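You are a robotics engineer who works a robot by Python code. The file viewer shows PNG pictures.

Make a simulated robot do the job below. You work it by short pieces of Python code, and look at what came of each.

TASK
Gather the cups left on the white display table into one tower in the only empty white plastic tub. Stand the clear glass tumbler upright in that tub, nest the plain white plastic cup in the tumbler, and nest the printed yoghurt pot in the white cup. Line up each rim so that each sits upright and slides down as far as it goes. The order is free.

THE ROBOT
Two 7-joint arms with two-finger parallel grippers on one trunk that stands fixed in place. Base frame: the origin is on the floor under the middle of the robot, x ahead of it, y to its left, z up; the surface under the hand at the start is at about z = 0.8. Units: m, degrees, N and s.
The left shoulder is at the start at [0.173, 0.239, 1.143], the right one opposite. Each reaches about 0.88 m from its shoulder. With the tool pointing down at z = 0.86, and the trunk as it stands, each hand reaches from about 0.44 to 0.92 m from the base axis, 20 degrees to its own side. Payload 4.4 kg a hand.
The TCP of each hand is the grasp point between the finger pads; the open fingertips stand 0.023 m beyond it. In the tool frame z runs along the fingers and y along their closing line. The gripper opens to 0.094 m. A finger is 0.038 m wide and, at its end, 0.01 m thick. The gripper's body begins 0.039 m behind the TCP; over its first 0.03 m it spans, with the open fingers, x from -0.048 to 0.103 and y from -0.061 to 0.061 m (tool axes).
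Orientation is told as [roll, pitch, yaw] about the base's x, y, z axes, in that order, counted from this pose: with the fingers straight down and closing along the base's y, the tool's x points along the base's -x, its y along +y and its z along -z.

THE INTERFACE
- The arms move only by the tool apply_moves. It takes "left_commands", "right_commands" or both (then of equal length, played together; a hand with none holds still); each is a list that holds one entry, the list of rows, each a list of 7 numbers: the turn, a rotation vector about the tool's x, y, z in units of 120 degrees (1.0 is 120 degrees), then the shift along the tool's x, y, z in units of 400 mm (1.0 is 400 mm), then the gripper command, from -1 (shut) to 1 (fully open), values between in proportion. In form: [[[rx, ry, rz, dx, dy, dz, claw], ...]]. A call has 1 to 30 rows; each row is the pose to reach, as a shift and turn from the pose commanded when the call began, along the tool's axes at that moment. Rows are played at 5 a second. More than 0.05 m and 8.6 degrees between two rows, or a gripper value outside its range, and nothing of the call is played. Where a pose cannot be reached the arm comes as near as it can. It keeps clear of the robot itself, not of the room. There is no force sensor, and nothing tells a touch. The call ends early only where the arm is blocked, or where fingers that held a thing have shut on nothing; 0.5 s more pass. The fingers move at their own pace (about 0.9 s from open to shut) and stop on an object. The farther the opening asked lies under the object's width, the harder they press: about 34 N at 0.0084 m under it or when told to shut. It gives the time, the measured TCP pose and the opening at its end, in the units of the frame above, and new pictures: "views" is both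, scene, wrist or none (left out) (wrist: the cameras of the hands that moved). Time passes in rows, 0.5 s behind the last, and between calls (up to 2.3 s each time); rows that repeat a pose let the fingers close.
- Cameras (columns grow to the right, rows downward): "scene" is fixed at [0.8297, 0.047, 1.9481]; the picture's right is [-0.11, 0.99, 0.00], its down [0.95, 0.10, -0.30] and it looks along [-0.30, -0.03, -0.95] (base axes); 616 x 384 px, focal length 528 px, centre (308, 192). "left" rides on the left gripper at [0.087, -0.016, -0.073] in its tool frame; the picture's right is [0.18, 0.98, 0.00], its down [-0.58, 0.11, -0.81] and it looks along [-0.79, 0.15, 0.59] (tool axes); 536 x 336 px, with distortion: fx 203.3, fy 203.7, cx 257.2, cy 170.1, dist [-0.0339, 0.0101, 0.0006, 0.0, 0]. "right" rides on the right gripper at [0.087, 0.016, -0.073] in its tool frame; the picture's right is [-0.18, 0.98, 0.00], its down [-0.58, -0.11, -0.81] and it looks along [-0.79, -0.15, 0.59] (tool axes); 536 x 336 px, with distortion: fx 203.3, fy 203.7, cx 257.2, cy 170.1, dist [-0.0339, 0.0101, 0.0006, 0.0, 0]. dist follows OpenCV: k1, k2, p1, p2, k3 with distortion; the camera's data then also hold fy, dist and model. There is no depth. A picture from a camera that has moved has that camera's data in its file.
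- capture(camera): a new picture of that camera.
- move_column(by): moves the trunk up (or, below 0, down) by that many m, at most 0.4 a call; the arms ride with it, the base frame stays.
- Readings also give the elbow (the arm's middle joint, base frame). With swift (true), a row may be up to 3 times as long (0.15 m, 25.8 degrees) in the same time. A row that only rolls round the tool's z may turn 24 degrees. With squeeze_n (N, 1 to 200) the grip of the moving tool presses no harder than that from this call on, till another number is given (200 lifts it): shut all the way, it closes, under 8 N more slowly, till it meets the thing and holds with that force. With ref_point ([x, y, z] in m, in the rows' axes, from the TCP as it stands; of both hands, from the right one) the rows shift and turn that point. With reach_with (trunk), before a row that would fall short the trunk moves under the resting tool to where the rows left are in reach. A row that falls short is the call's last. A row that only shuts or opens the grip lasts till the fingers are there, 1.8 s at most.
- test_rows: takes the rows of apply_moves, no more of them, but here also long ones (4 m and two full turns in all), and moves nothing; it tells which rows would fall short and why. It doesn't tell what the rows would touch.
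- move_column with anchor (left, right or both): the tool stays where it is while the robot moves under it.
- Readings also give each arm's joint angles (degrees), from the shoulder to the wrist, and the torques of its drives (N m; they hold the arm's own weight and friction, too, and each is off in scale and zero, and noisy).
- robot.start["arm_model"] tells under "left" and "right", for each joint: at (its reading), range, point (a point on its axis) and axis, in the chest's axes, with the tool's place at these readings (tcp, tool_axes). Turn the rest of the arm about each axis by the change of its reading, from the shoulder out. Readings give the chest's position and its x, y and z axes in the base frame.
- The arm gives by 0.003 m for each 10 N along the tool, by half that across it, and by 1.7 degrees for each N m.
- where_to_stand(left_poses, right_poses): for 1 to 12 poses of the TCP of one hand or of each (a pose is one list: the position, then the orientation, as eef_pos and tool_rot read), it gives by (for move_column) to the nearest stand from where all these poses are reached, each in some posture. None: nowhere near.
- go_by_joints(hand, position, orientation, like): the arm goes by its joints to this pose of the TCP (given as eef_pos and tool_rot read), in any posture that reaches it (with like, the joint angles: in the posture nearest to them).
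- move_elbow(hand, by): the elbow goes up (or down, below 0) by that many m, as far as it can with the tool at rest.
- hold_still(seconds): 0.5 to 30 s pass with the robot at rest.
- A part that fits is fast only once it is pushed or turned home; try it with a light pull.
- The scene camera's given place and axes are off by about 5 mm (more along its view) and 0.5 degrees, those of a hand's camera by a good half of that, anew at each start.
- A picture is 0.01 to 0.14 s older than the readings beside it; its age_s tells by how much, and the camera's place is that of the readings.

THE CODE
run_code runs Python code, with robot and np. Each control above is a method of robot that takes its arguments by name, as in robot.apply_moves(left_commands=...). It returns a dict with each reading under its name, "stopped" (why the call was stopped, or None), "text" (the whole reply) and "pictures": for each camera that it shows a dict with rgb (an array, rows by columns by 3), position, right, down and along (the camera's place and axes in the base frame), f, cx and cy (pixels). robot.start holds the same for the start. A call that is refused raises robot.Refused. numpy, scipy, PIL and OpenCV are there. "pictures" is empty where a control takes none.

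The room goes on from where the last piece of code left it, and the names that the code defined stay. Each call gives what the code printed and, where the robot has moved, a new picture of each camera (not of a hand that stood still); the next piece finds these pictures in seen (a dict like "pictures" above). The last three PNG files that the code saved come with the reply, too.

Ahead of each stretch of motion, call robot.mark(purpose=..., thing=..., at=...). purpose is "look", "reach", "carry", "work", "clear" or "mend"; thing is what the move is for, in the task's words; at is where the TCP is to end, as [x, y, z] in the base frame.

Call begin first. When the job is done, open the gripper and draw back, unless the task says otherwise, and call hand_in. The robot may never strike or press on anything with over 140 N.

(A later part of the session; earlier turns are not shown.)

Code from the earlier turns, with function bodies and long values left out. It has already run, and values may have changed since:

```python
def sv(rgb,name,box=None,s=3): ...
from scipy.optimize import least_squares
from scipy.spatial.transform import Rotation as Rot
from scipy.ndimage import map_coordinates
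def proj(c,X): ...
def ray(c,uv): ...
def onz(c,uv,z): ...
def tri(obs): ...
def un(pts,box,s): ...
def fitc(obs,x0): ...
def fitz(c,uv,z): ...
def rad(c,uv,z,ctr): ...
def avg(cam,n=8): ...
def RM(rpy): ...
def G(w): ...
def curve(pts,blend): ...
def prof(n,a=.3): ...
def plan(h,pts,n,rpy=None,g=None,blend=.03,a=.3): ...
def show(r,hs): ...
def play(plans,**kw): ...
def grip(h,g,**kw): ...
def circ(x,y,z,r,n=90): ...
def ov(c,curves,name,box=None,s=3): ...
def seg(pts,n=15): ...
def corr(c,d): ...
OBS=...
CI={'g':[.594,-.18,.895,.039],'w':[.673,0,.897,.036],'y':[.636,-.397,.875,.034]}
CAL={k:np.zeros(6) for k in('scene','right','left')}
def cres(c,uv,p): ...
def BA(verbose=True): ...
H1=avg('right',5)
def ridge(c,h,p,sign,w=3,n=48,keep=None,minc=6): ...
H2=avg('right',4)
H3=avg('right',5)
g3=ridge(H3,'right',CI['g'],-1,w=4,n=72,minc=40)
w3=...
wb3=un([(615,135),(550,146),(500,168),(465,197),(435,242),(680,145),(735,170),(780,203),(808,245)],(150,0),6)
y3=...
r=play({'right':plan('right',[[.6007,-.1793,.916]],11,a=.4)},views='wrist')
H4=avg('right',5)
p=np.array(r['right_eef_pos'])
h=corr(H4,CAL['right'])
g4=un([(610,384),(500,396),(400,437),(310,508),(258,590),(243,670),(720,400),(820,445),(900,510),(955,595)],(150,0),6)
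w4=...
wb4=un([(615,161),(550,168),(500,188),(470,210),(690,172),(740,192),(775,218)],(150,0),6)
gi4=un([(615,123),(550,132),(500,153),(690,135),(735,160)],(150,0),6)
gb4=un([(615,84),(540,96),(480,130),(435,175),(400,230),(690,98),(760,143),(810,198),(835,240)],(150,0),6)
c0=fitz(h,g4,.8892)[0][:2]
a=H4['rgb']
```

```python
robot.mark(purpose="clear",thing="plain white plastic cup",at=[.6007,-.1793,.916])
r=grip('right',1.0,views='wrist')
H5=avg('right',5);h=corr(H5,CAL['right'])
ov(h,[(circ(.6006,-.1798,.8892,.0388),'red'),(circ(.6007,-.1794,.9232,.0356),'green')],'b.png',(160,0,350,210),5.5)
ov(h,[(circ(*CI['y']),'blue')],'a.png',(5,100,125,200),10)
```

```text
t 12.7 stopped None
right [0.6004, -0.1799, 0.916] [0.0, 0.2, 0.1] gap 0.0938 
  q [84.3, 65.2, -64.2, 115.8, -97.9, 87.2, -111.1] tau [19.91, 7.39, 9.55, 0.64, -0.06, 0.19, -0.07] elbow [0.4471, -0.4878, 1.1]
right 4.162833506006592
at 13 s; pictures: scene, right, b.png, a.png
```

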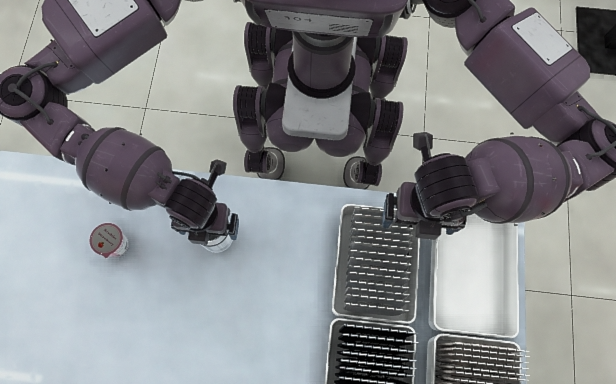

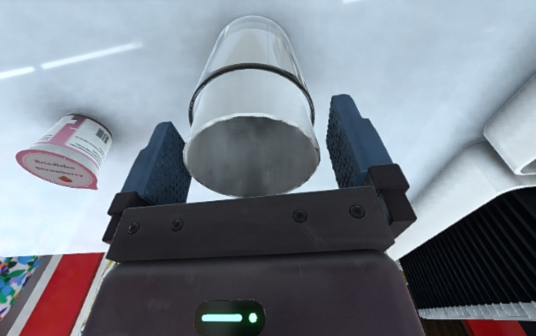

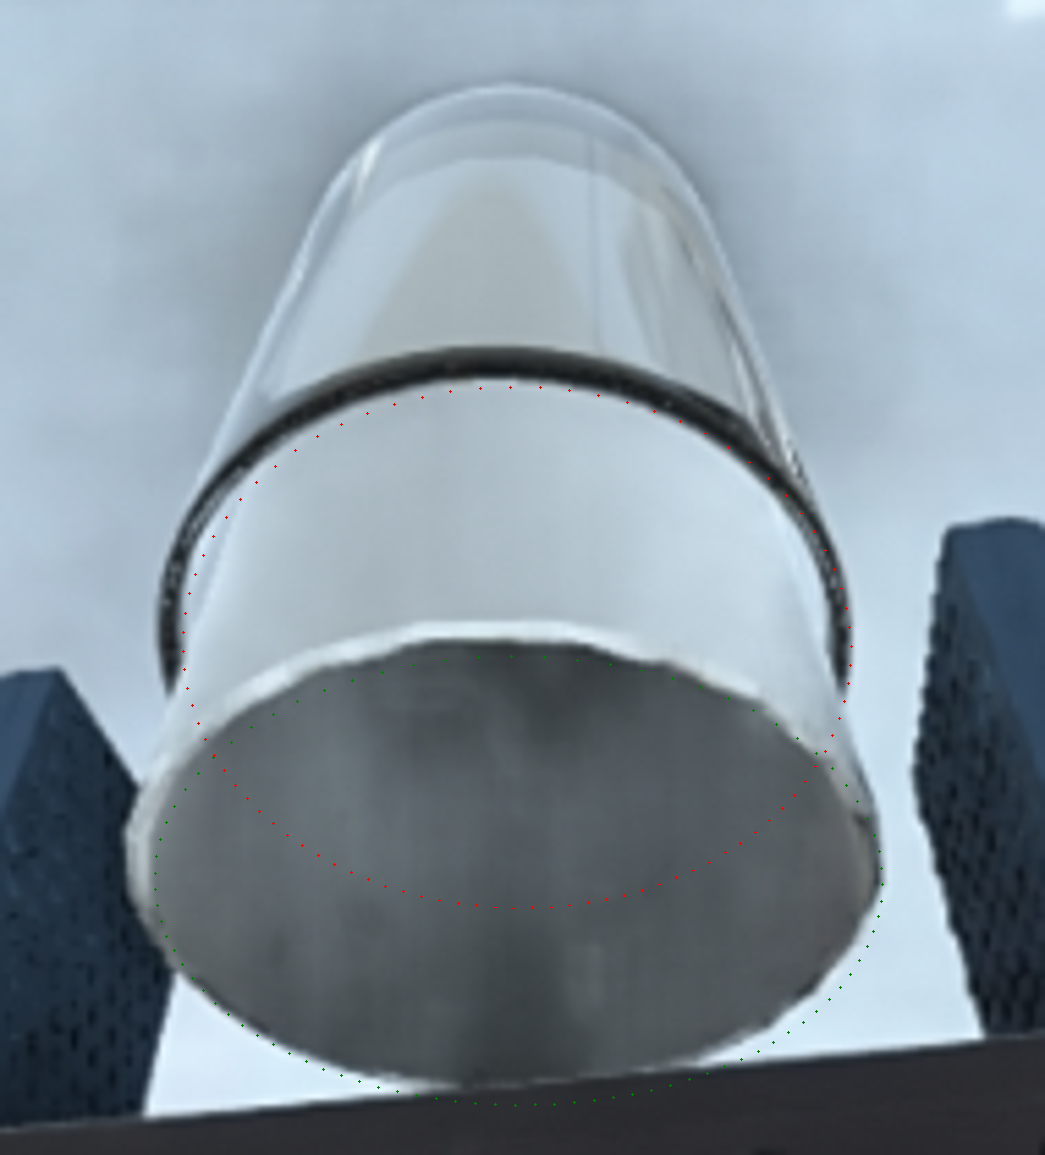

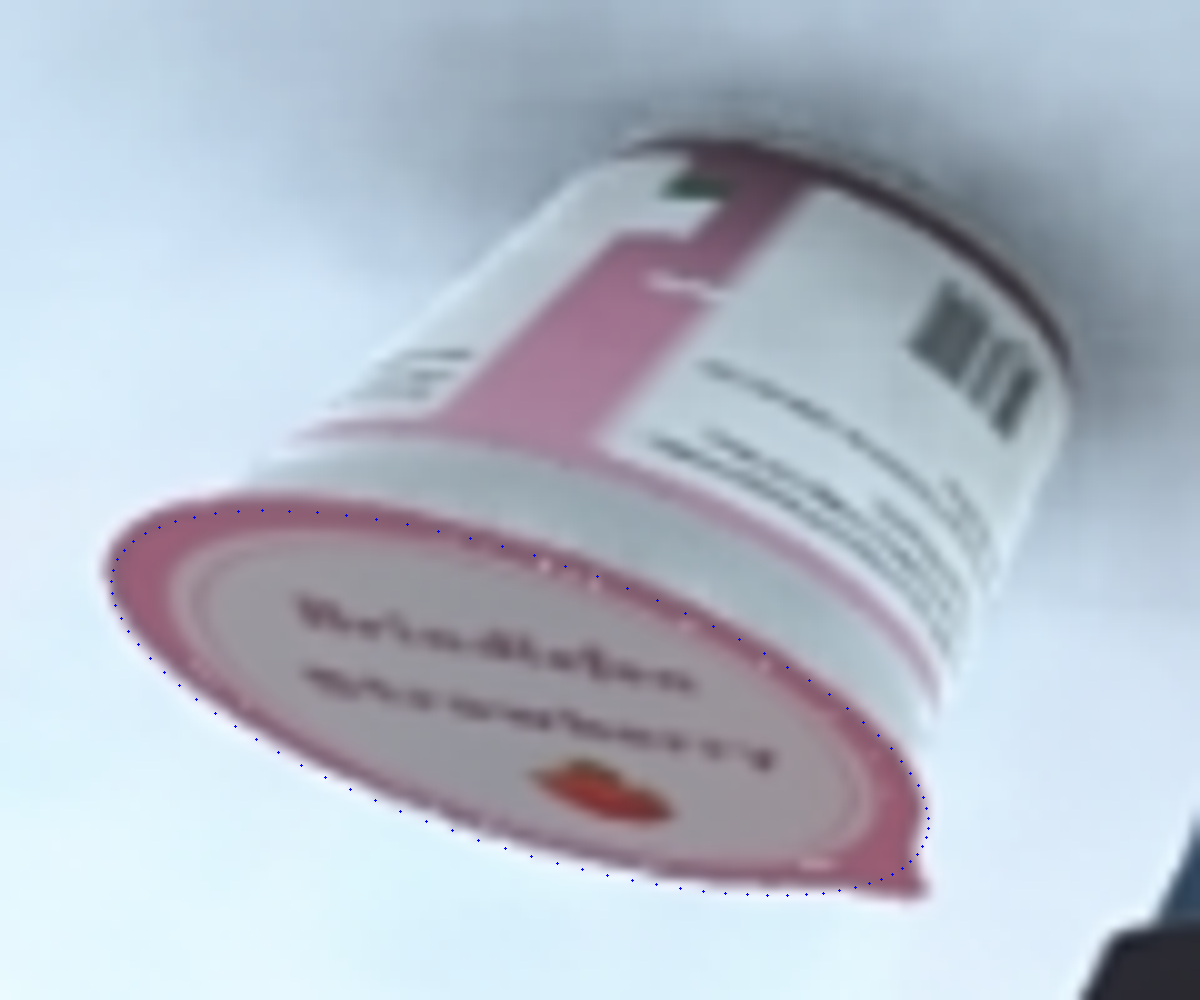

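```python
robot.mark(purpose="reach",thing="printed yoghurt pot",at=[.6425,-.398,.882])
pl=plan('right',[[.6007,-.1793,1.0],[.6425,-.398,1.0],[.6425,-.398,.915]],13,blend=[(.04,.06),(.11,.07)])
r=play({'right':pl},views='both')
H6=avg('right',5);h=corr(H6,CAL['right'])
ov(h,[(circ(*CI['y']),'blue')],'a.png',(150,0,370,190),6)
SC=r['pictures']['scene']
ov(corr(SC,CAL['scene']),[(circ(.600,-.1798,.8892,.0388),'red'),(circ(.600,-.1794,.9232,.0356),'green')],'b.png',(175,190,255,270),12)
```

```text
t 15.7 stopped None
right [0.641, -0.3976, 0.916] [0.0, 0.2, 0.1] gap 0.0938 
  q [74.8, 85.1, -61.2, 102.2, -90.5, 78.4, -144.4] tau [16.57, 12.72, 9.16, -0.61, -0.16, 0.02, 0.01] elbow [0.3515, -0.5715, 1.1461]
right 5.426631795407111
at 16 s; pictures: scene, right, a.png, b.png
```

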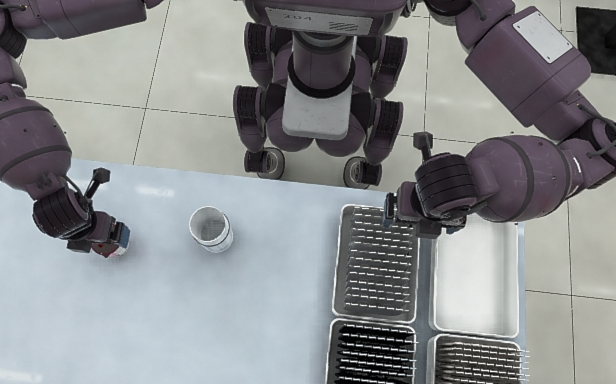

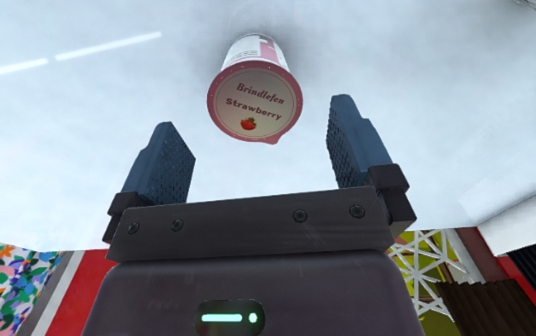

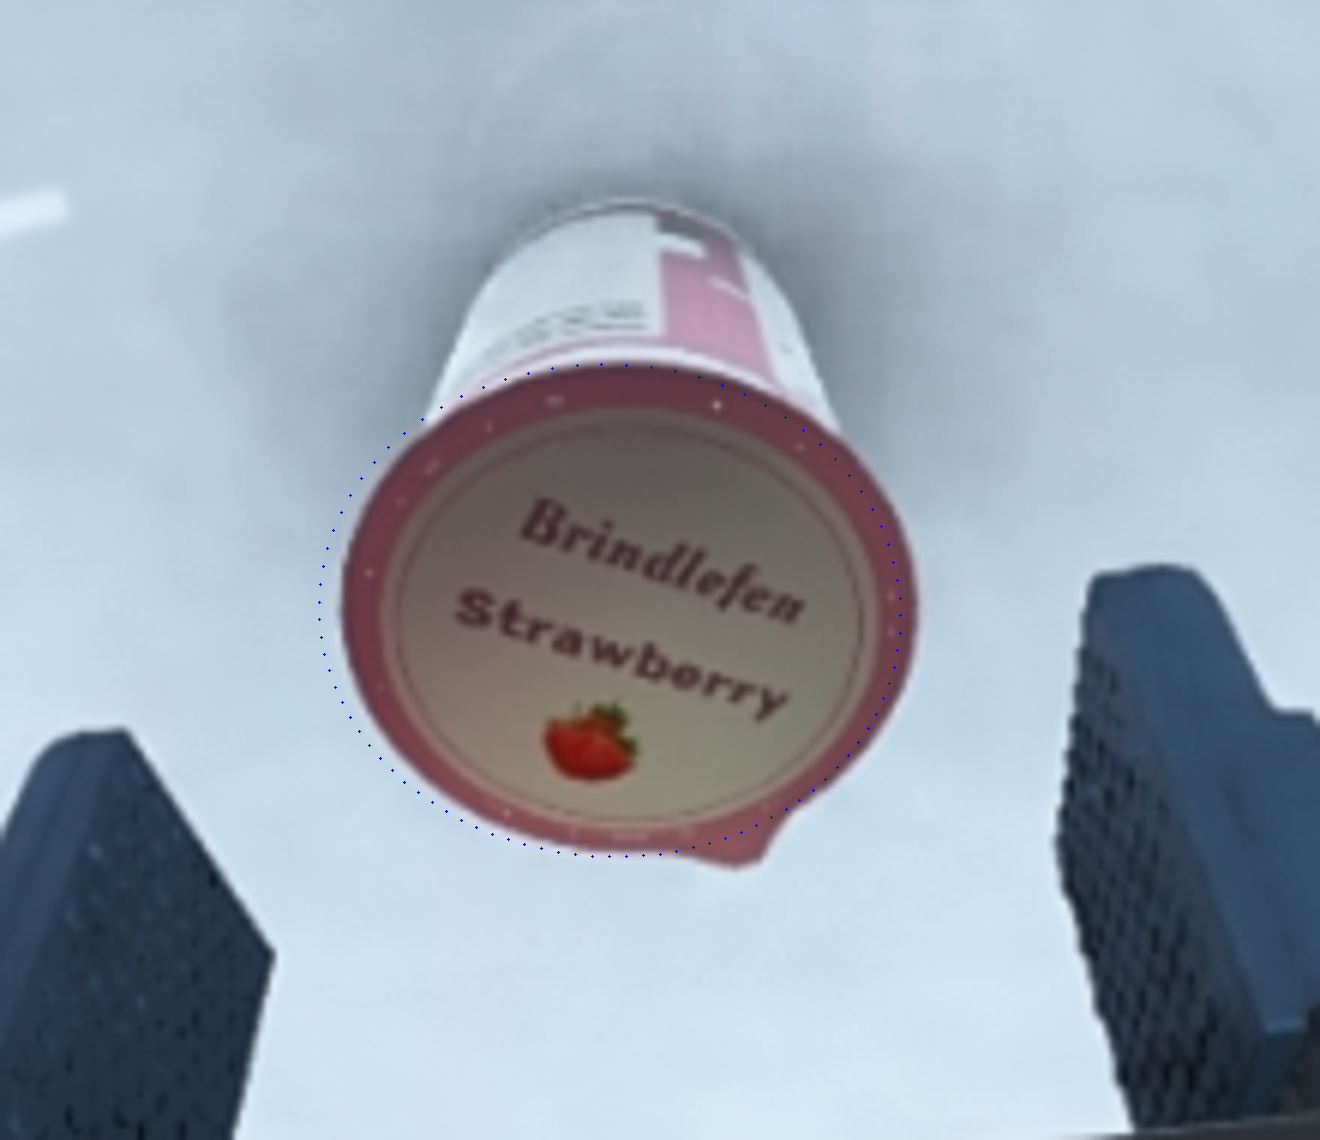

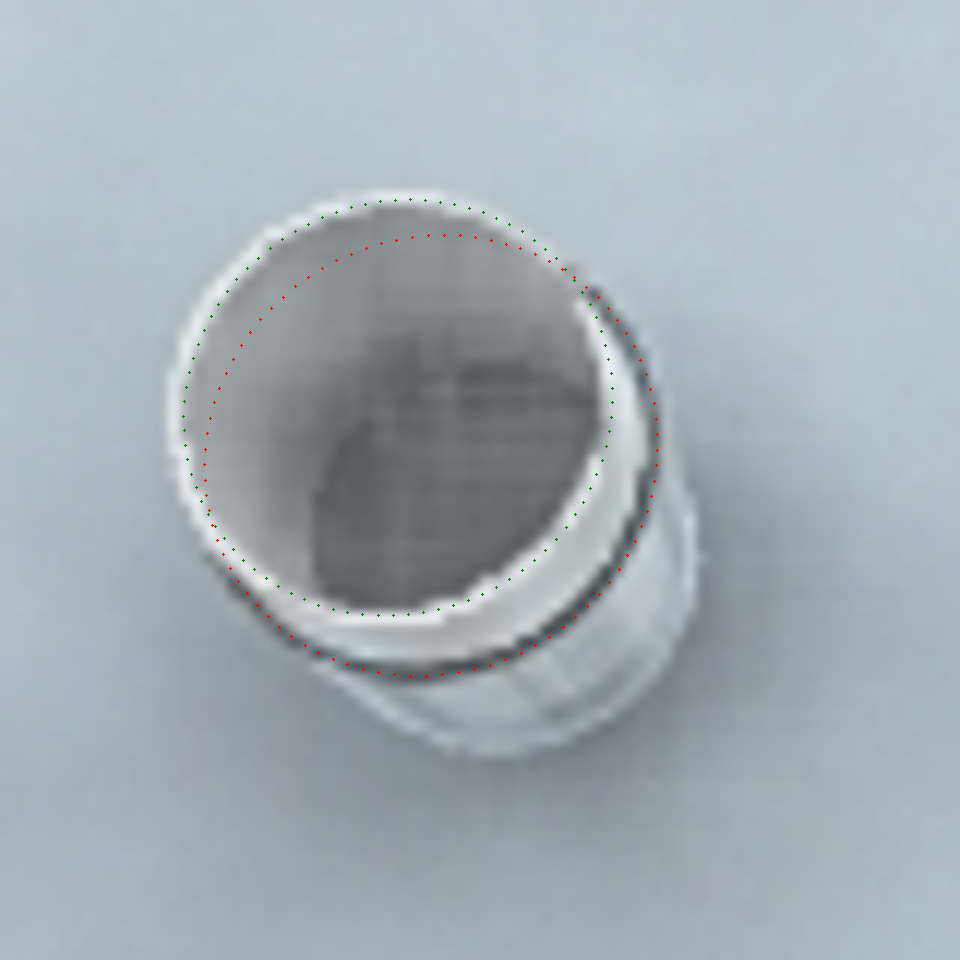

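```python
y6=un([(630,362),(520,378),(425,428),(365,500),(341,600),(365,705),(440,793),(540,842),(620,852),(850,768),(900,690),(918,605),(895,505),(835,430),(740,378)],(150,0),6)
fy=fitz(h,y6,.866);print(fy, 'base',fitz(h,un([(630,197),(560,210),(505,248),(700,212),(755,252),(475,295),(783,295)],(150,0),6),.802))
r=play({'right':plan('right',[[.6428,-.3962,.8805]],5,g=G(.082))})
r=grip('right',-1,squeeze_n=9,views='wrist')
H7=avg('right',4);sv(H7['rgb'],'a.png',(150,0,370,190),6)
```

```text
(array([ 0.6418, -0.396 ,  0.0342]), np.float64(0.0003)) base (array([ 0.6413, -0.3962,  0.0257]), np.float64(0.0001))
t 17.1 stopped None
right [0.6415, -0.3965, 0.8792] [0.0, 0.3, 0.1] gap 0.082 
  q [72.5, 82.9, -62.2, 100.8, -92.9, 75.7, -144.2] tau [16.5, 13.16, 9.46, -0.18, -0.22, 0.09, 0.0] elbow [0.3551, -0.5645, 1.1319]
t 18.6 stopped None
right [0.6415, -0.3965, 0.8791] [0.0, 0.3, 0.1] gap 0.0671 
  q [72.5, 82.9, -62.2, 100.8, -92.9, 75.7, -144.2] tau [16.89, 13.65, 9.89, -0.21, -0.03, 0.11, -0.07] elbow [0.3551, -0.5645, 1.1319]
right 6.526898166594851
at 19 s; pictures: scene, right, a.png
```

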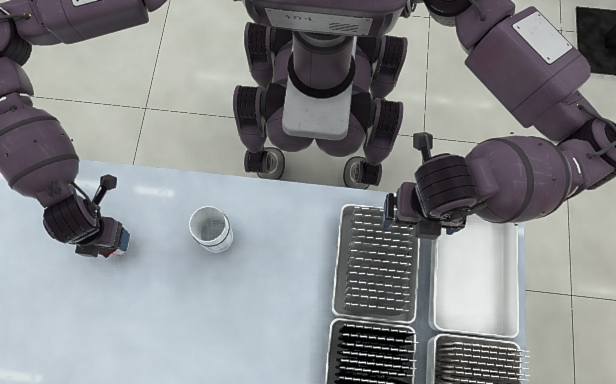

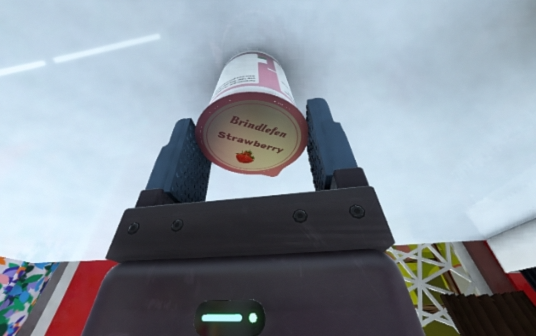

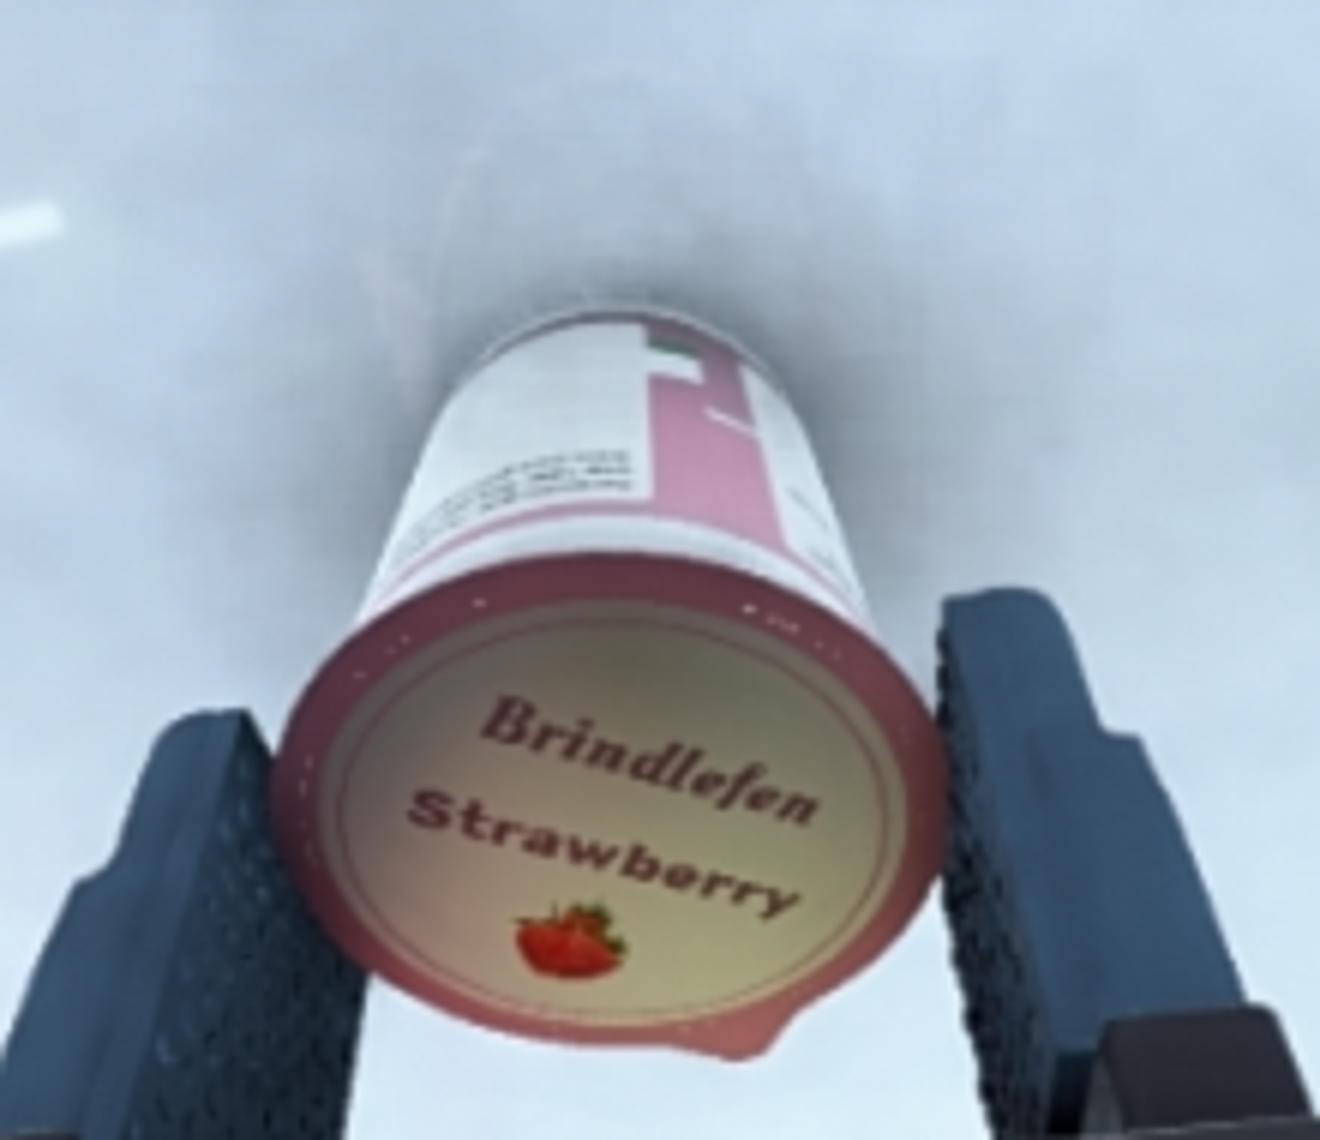

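```python
robot.mark(purpose="carry",thing="printed yoghurt pot",at=[.6005,-.1795,.948])
pl=plan('right',[[.6428,-.3962,1.042],[.6005,-.1795,1.042],[.6005,-.1795,1.018]],16,blend=[(.13,.11),(.06,.022)])
r=play({'right':pl},views='wrist')
H8=avg('right',5);p=np.array(r['right_eef_pos']);h=corr(H8,CAL['right'])
ov(h,[(circ(.6005,-.1795,.9232,.0356),'green'),(circ(p[0],p[1],p[2]-.014,.0342),'blue')],'b.png',(150,0,370,190),6)
```

```text
t 22.2 stopped None
right [0.6007, -0.1781, 1.0165] [0.0, 0.3, 0.1] gap 0.0671 
  q [92.6, 68.1, -59.2, 116.7, -87.1, 94.8, -110.4] tau [20.93, 7.29, 10.35, -0.22, -0.08, 0.18, -0.07] elbow [0.4497, -0.4915, 1.1512]
right 2.2746149818331682
at 22 s; pictures: scene, right, b.png
```

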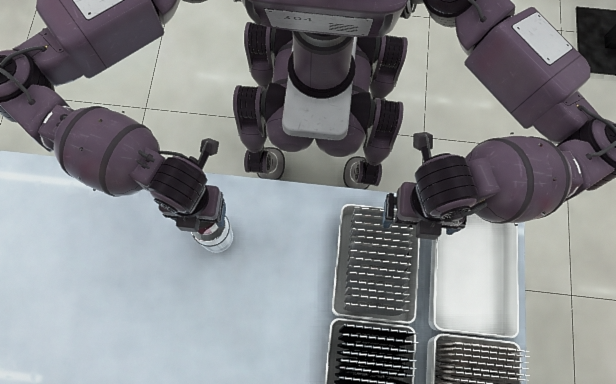

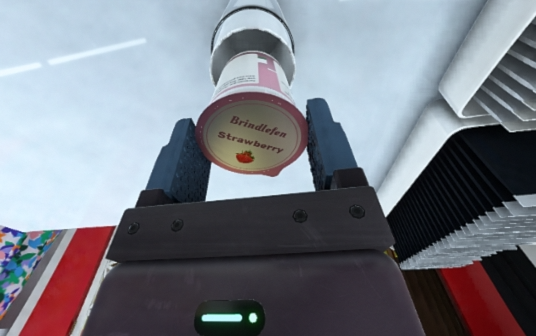

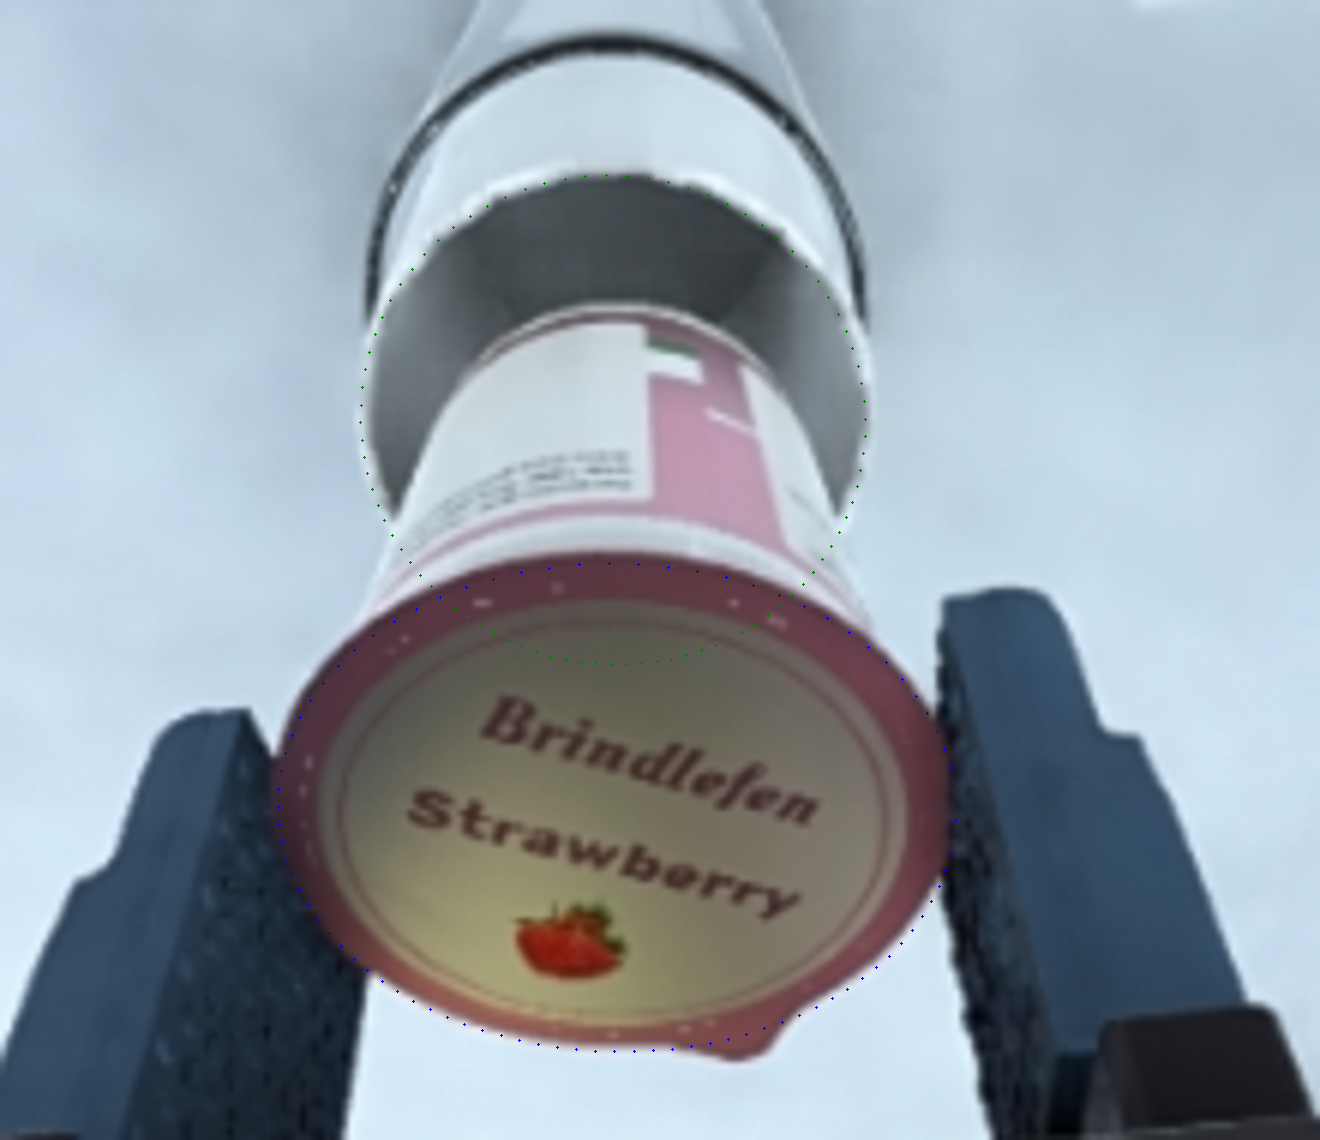

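```python
def edge(c,h,p,sign,w=3,n=48,keep=None,minc=8,ch=None):
    cc=corr(c,CAL[h]);g=np.asarray(c['rgb'],float);g=g.mean(2) if ch is None else g[...,ch];out=[]
    for t in np.linspace(0,2*np.pi,n,endpoint=False):
        if keep and not keep(np.degrees(t)): continue
        f=lambda t,k=1:proj(cc,[p[0]+k*p[3]*np.cos(t),p[1]+k*p[3]*np.sin(t),p[2]])[0]
        a=f(t);d=f(t+1e-3)-a;d/=np.linalg.norm(d);nr=np.array([-d[1],d[0]]);nr*=np.sign(nr@(f(t,1.01)-a))
        s=np.linspace(-w,w,int(20*w)+1);uv=a+s[:,None]*nr
        v=sign*np.gradient(map_coordinates(g,[uv[:,1],uv[:,0]],order=3),s);i=v.argmax()
        if 0<i<len(s)-1 and v[i]>minc: out.append(uv[i])
    return np.array(out)
g8=ridge(H8,'right',[.6005,-.1795,.8892,.0388],-1,w=4,n=72,minc=40,keep=lambda t:95<t<245);fg=fitz(h,g8,.8892);print('glass',fg,len(g8))
w8=edge(H8,'right',[.6005,-.1795,.9232,.035],1,keep=lambda t:70<t<275,n=72)
for z in(.921,.9232,.925): print('white inner',z,fitz(h,w8,z),len(w8))
y8=edge(H8,'right',[p[0]-.001,p[1],p[2]-.014,.0342],1,keep=lambda t:110<t<250 or 320<t<355,n=72,ch=1)
for dz in(.012,.014,.016): print('pot',dz,fitz(h,y8,p[2]-dz),len(y8))
yb8=edge(H8,'right',[p[0]-.001,p[1],p[2]-.078,.0257],-1,keep=lambda t:115<t<230,n=72,w=4)
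print('pot base',fitz(h,yb8,p[2]-.078),len(yb8), H8['position']-p)
```

```text
glass (array([ 0.5983, -0.1793,  0.038 ]), np.float64(0.0005)) 30
white inner 0.921 (array([ 0.6007, -0.179 ,  0.0353]), np.float64(0.0008)) 40
white inner 0.9232 (array([ 0.5995, -0.1788,  0.0348]), np.float64(0.0008)) 40
white inner 0.925 (array([ 0.5986, -0.1786,  0.0345]), np.float64(0.0007)) 40
pot 0.012 (array([ 0.5975, -0.1779,  0.0334]), np.float64(0.0001)) 31
pot 0.014 (array([ 0.5995, -0.1783,  0.0342]), np.float64(0.0001)) 31
pot 0.016 (array([ 0.6015, -0.1787,  0.035 ]), np.float64(0.0001)) 31
pot base (array([ 0.6007, -0.1779,  0.0264]), np.float64(0.0013)) 22 [-0.0872  0.0151  0.0725]
at 22 s; pictures: none, as the robot has not moved
```

```python
r=play({'right':plan('right',[[.6004,-.1799,.9482]],9,a=.4)},views='wrist')
H9=avg('right',5);p=np.array(r['right_eef_pos']);h=corr(H9,CAL['right'])
sv(H9['rgb'],'b.png',(150,0,370,190),6)
g9=ridge(H9,'right',[.6,-.1795,.8892,.0388],-1,w=5,n=72,minc=40,keep=lambda t:95<t<245);print('glass',fitz(h,g9,.8892),len(g9))
y9=edge(H9,'right',[p[0]-.001,p[1],p[2]-.014,.0342],1,keep=lambda t:110<t<250 or 320<t<355,n=72,ch=1)
print('pot',fitz(h,y9,p[2]-.014),fitz(h,y8,p[2]-.014),H9['position']-p)
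```

```text
t 24.2 stopped None
right [0.5994, -0.1795, 0.9477] [0.0, 0.3, 0.1] gap 0.0671 
  q [86.5, 66.2, -62.4, 116.3, -94.5, 89.7, -111.0] tau [20.35, 7.35, 10.04, 0.23, -0.09, 0.16, -0.07] elbow [0.45, -0.4899, 1.1173]
right 3.8495246498104057
glass (array([ 0.5965, -0.1793,  0.0378]), np.float64(0.0006)) 19
pot (array([ 0.599 , -0.1801,  0.0341]), np.float64(0.0017)) (array([ 0.5992, -0.1792,  0.034 ]), np.float64(0.0001)) [-0.0855  0.0156  0.0722]
at 24 s; pictures: scene, right, b.png
```

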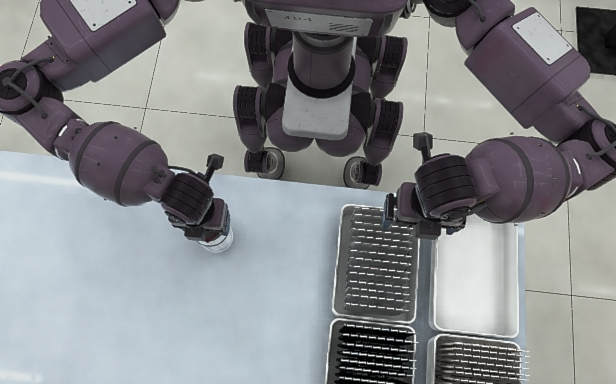

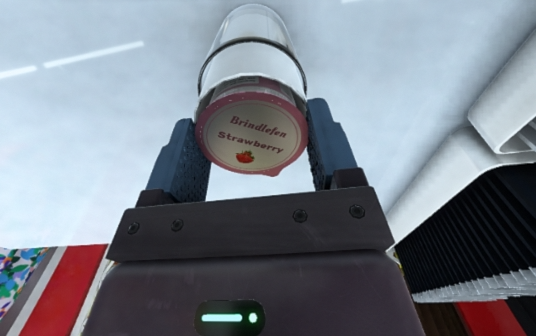

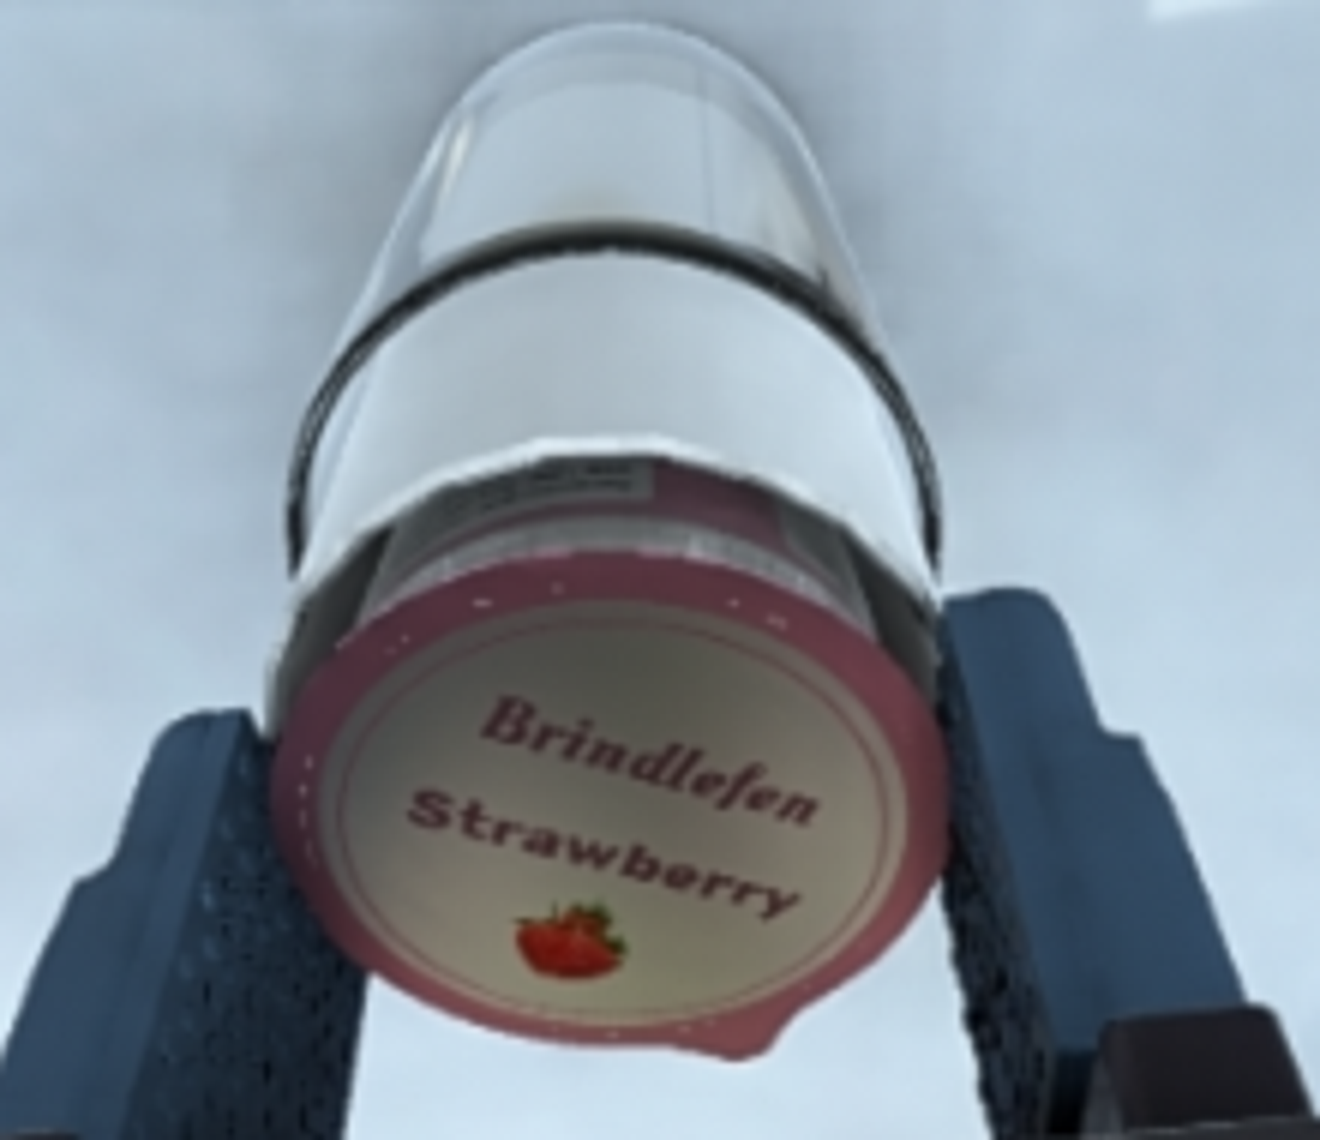

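```python
w9=un([(550,456),(660,457),(760,483),(845,530),(908,597),(452,479),(365,531),(305,600),(278,680)],(150,0),6)
for z in(.921,.922,.923,.924,.925): print('white inner',z,fitz(h,w9,z))
g9=un([(610,237),(500,255),(410,301),(340,372),(303,460),(295,540),(720,255),(810,305),(880,378),(922,460),(933,530)],(150,0),6)
for z in(.887,.8892,.891):print('glass',z,fitz(h,g9,z))
for dz in(.013,.014,.015):print('pot',round(p[2]-dz,4),fitz(h,y8,p[2]-dz))
# reference: inner corners of the white cup as seen when it was held centred in the hand
w3i=un([(548,528),(660,528),(770,555),(868,610),(928,685),(440,553),(350,610),(290,690),(268,780)],(150,0),6)
print('ref',fitz(corr(H3,CAL['right']),w3i,1.015-.0154))
```

```text
white inner 0.921 (array([ 0.5994, -0.1796,  0.0355]), np.float64(0.0001))
white inner 0.922 (array([ 0.5985, -0.1794,  0.0352]), np.float64(0.0001))
white inner 0.923 (array([ 0.5976, -0.1792,  0.0348]), np.float64(0.0001))
white inner 0.924 (array([ 0.5967, -0.179 ,  0.0345]), np.float64(0.0001))
white inner 0.925 (array([ 0.5959, -0.1788,  0.0341]), np.float64(0.0001))
glass 0.887 (array([ 0.5988, -0.1797,  0.0391]), np.float64(0.0003))
glass 0.8892 (array([ 0.5974, -0.1794,  0.0384]), np.float64(0.0003))
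glass 0.891 (array([ 0.5962, -0.1791,  0.0379]), np.float64(0.0003))
pot 0.9347 (array([ 0.5982, -0.179 ,  0.0336]), np.float64(0.0001))
pot 0.9337 (array([ 0.5992, -0.1792,  0.034 ]), np.float64(0.0001))
pot 0.9327 (array([ 0.6002, -0.1794,  0.0344]), np.float64(0.0001))
ref (array([ 0.6007, -0.1784,  0.0344]), np.float64(0.0002))
at 24 s; pictures: none, as the robot has not moved
```

```python
r=play({'right':plan('right',[[.5988,-.1799,.9477]],1)},views='wrist')
H10=avg('right',5);p=np.array(r['right_eef_pos']);h=corr(H10,CAL['right'])
sv(H10['rgb'],'b.png',(150,0,370,190),6)
for H in(H9,H10):
    c=dict(H9);c['rgb']=H['rgb'];hh=corr(c,CAL['right'])
    e=edge(c,'right',[.5984,-.1792,.923,.0347],1,keep=lambda t:105<t<235,n=120,w=4,minc=15)
    print(fitz(hh,e,.923),len(e))
print('pot',fitz(hh,y8,.9337))
```

```text
t 24.7 stopped None
right [0.5982, -0.1791, 0.9478] [0.0, 0.3, 0.1] gap 0.0671 
  q [86.4, 66.3, -62.4, 116.7, -94.6, 89.6, -110.8] tau [20.03, 8.5, 10.14, 0.58, -0.1, 0.16, -0.07] elbow [0.4465, -0.4909, 1.1116]
right 6.624142864261808
(array([ 0.5984, -0.1791,  0.0354]), np.float64(0.0009)) 41
(array([ 0.6012, -0.1788,  0.0359]), np.float64(0.0014)) 42
pot (array([ 0.5992, -0.1792,  0.034 ]), np.float64(0.0001))
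at 25 s; pictures: scene, b.png
```

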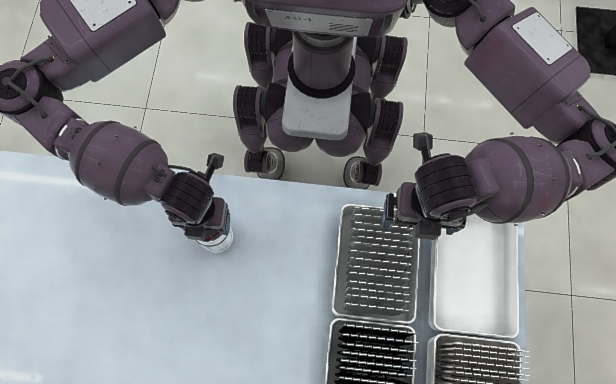

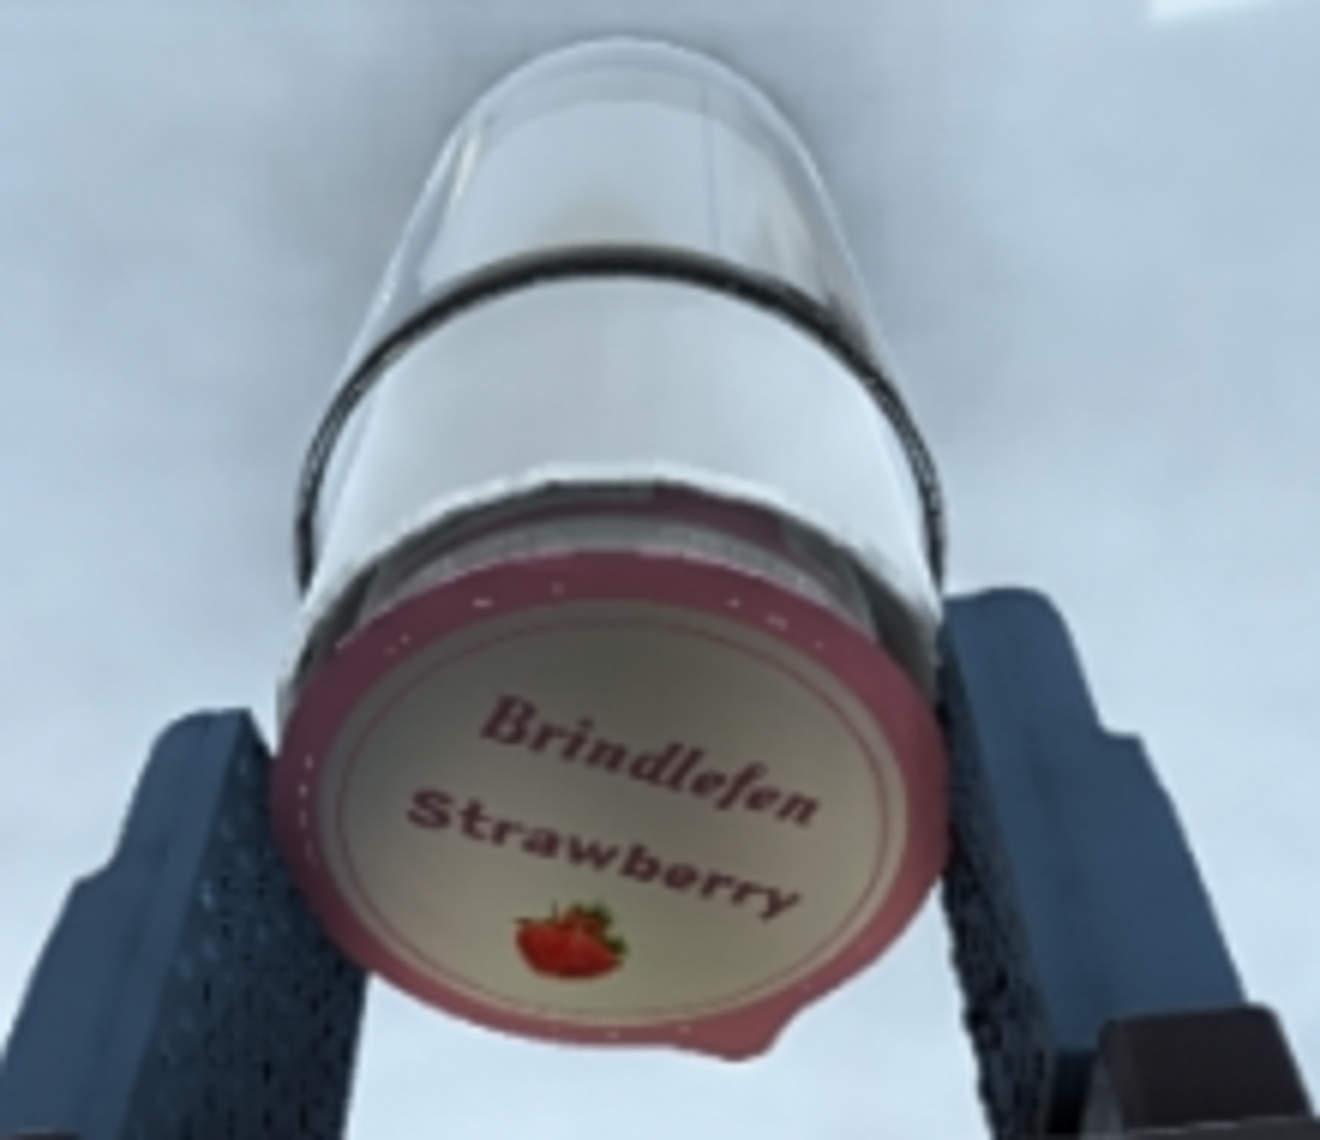

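```python
robot.mark(purpose="clear",thing="printed yoghurt pot",at=[.5988,-.1799,.9477])
r=grip('right',G(.086),views='wrist')
H11=avg('right',5);p=np.array(r['right_eef_pos']);h=corr(H11,CAL['right'])
sv(H11['rgb'],'b.png',(150,0,370,190),6)
```

```text
t 25.5 stopped None
right [0.5982, -0.1791, 0.9479] [0.0, 0.3, 0.1] gap 0.086 
  q [86.4, 66.3, -62.4, 116.7, -94.6, 89.6, -110.8] tau [20.12, 7.75, 9.17, -0.02, -0.11, 0.17, -0.14] elbow [0.4465, -0.4909, 1.1116]
right 7.18103383044581
at 26 s; pictures: scene, right, b.png
```

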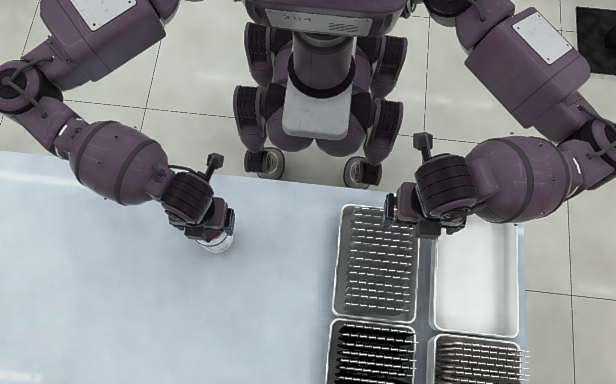

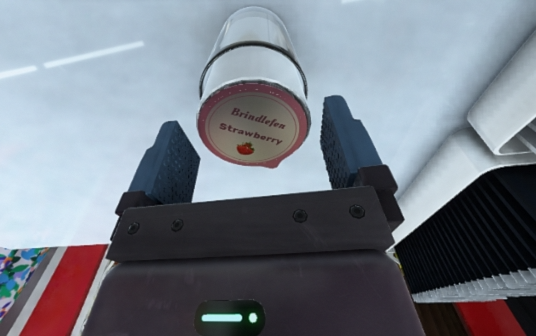

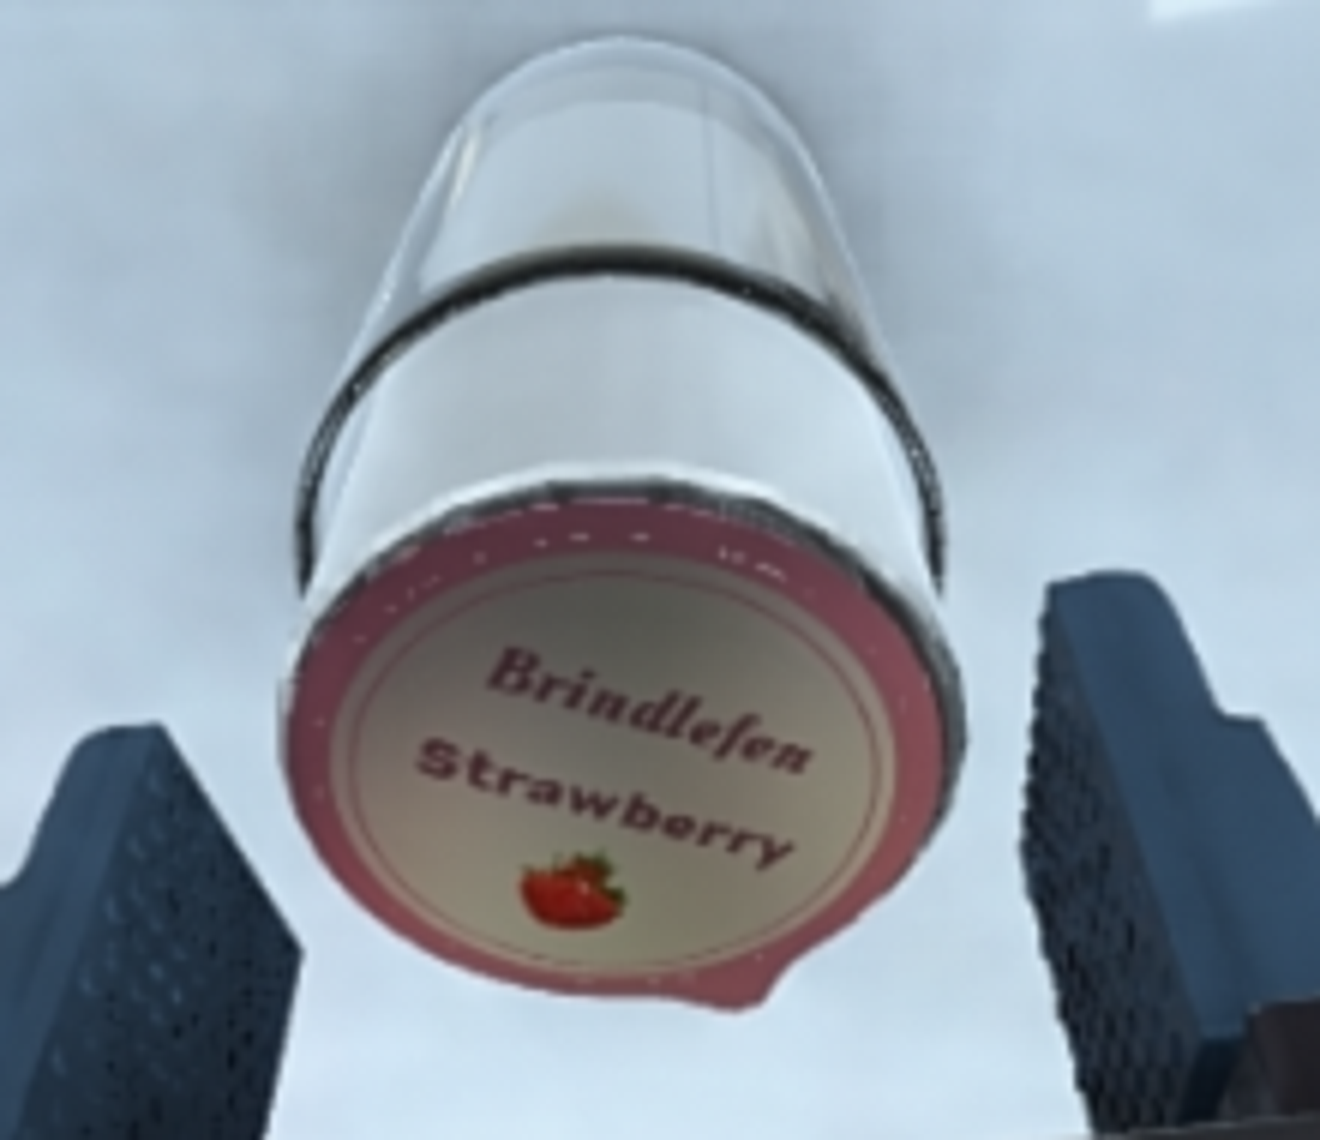

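```python
from scipy.ndimage import gaussian_filter
h=corr(H10,CAL['right']);z0=.9337
f0=fitz(h,y8,z0)[0];print('pot before',f0)
xs=np.linspace(-.03,.03,121);X=np.array([[a,b,0] for a in xs for b in xs if a*a+b*b<.0295**2]);c0=np.array([f0[0],f0[1],z0])
def nrm(H):
    g=np.log(H['rgb'][...,1]+5);return gaussian_filter(g,.7)-gaussian_filter(g,3)
ga,gb=nrm(H10),nrm(H11);uv=proj(h,X+c0);va=map_coordinates(ga,[uv[:,1],uv[:,0]],order=3)
def f(x):
    uv=proj(h,Rot.from_rotvec(x[3:],degrees=True).apply(X)+c0+x[:3]/1000);return map_coordinates(gb,[uv[:,1],uv[:,0]],order=3)-va
o=least_squares(f,[0.01,0.01,-6.5,0.01,0.01,0.01]);print('shift mm, rot deg',o.x.round(2),np.std(o.fun)/np.std(va))
wi=un([(558,482),(667,479),(768,502),(458,505),(372,557),(858,548),(918,612)],(150,0),6)
wo=un([(550,464),(670,462),(775,484),(278,700),(967,745),(956,672),(950,820),(298,618),(448,488)],(150,0),6)
for z in(.922,.923,.924,.925):print(z,fitz(h,wi,z),fitz(h,wo,z))
a=255*(H11['rgb']/255)**.8
sv(a,'a.png',(190,70,260,175),10);sv(a,'b.png',(250,70,320,175),10)
```

```text
pot before [ 0.5984 -0.1808  0.0341]
shift mm, rot deg [ 0.26 -0.08 -7.7  -0.18  0.4   0.02] 0.13603738985702618
0.922 (array([ 0.6012, -0.1805,  0.0366]), np.float64(0.0002)) (array([ 0.5999, -0.1803,  0.0369]), np.float64(0.0004))
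0.923 (array([ 0.6003, -0.1803,  0.0362]), np.float64(0.0002)) (array([ 0.599 , -0.1801,  0.0365]), np.float64(0.0004))
0.924 (array([ 0.5994, -0.1801,  0.0359]), np.float64(0.0002)) (array([ 0.5981, -0.18  ,  0.0362]), np.float64(0.0004))
0.925 (array([ 0.5985, -0.1799,  0.0355]), np.float64(0.0002)) (array([ 0.5972, -0.1798,  0.0358]), np.float64(0.0004))
at 26 s; pictures: a.png, b.png
```

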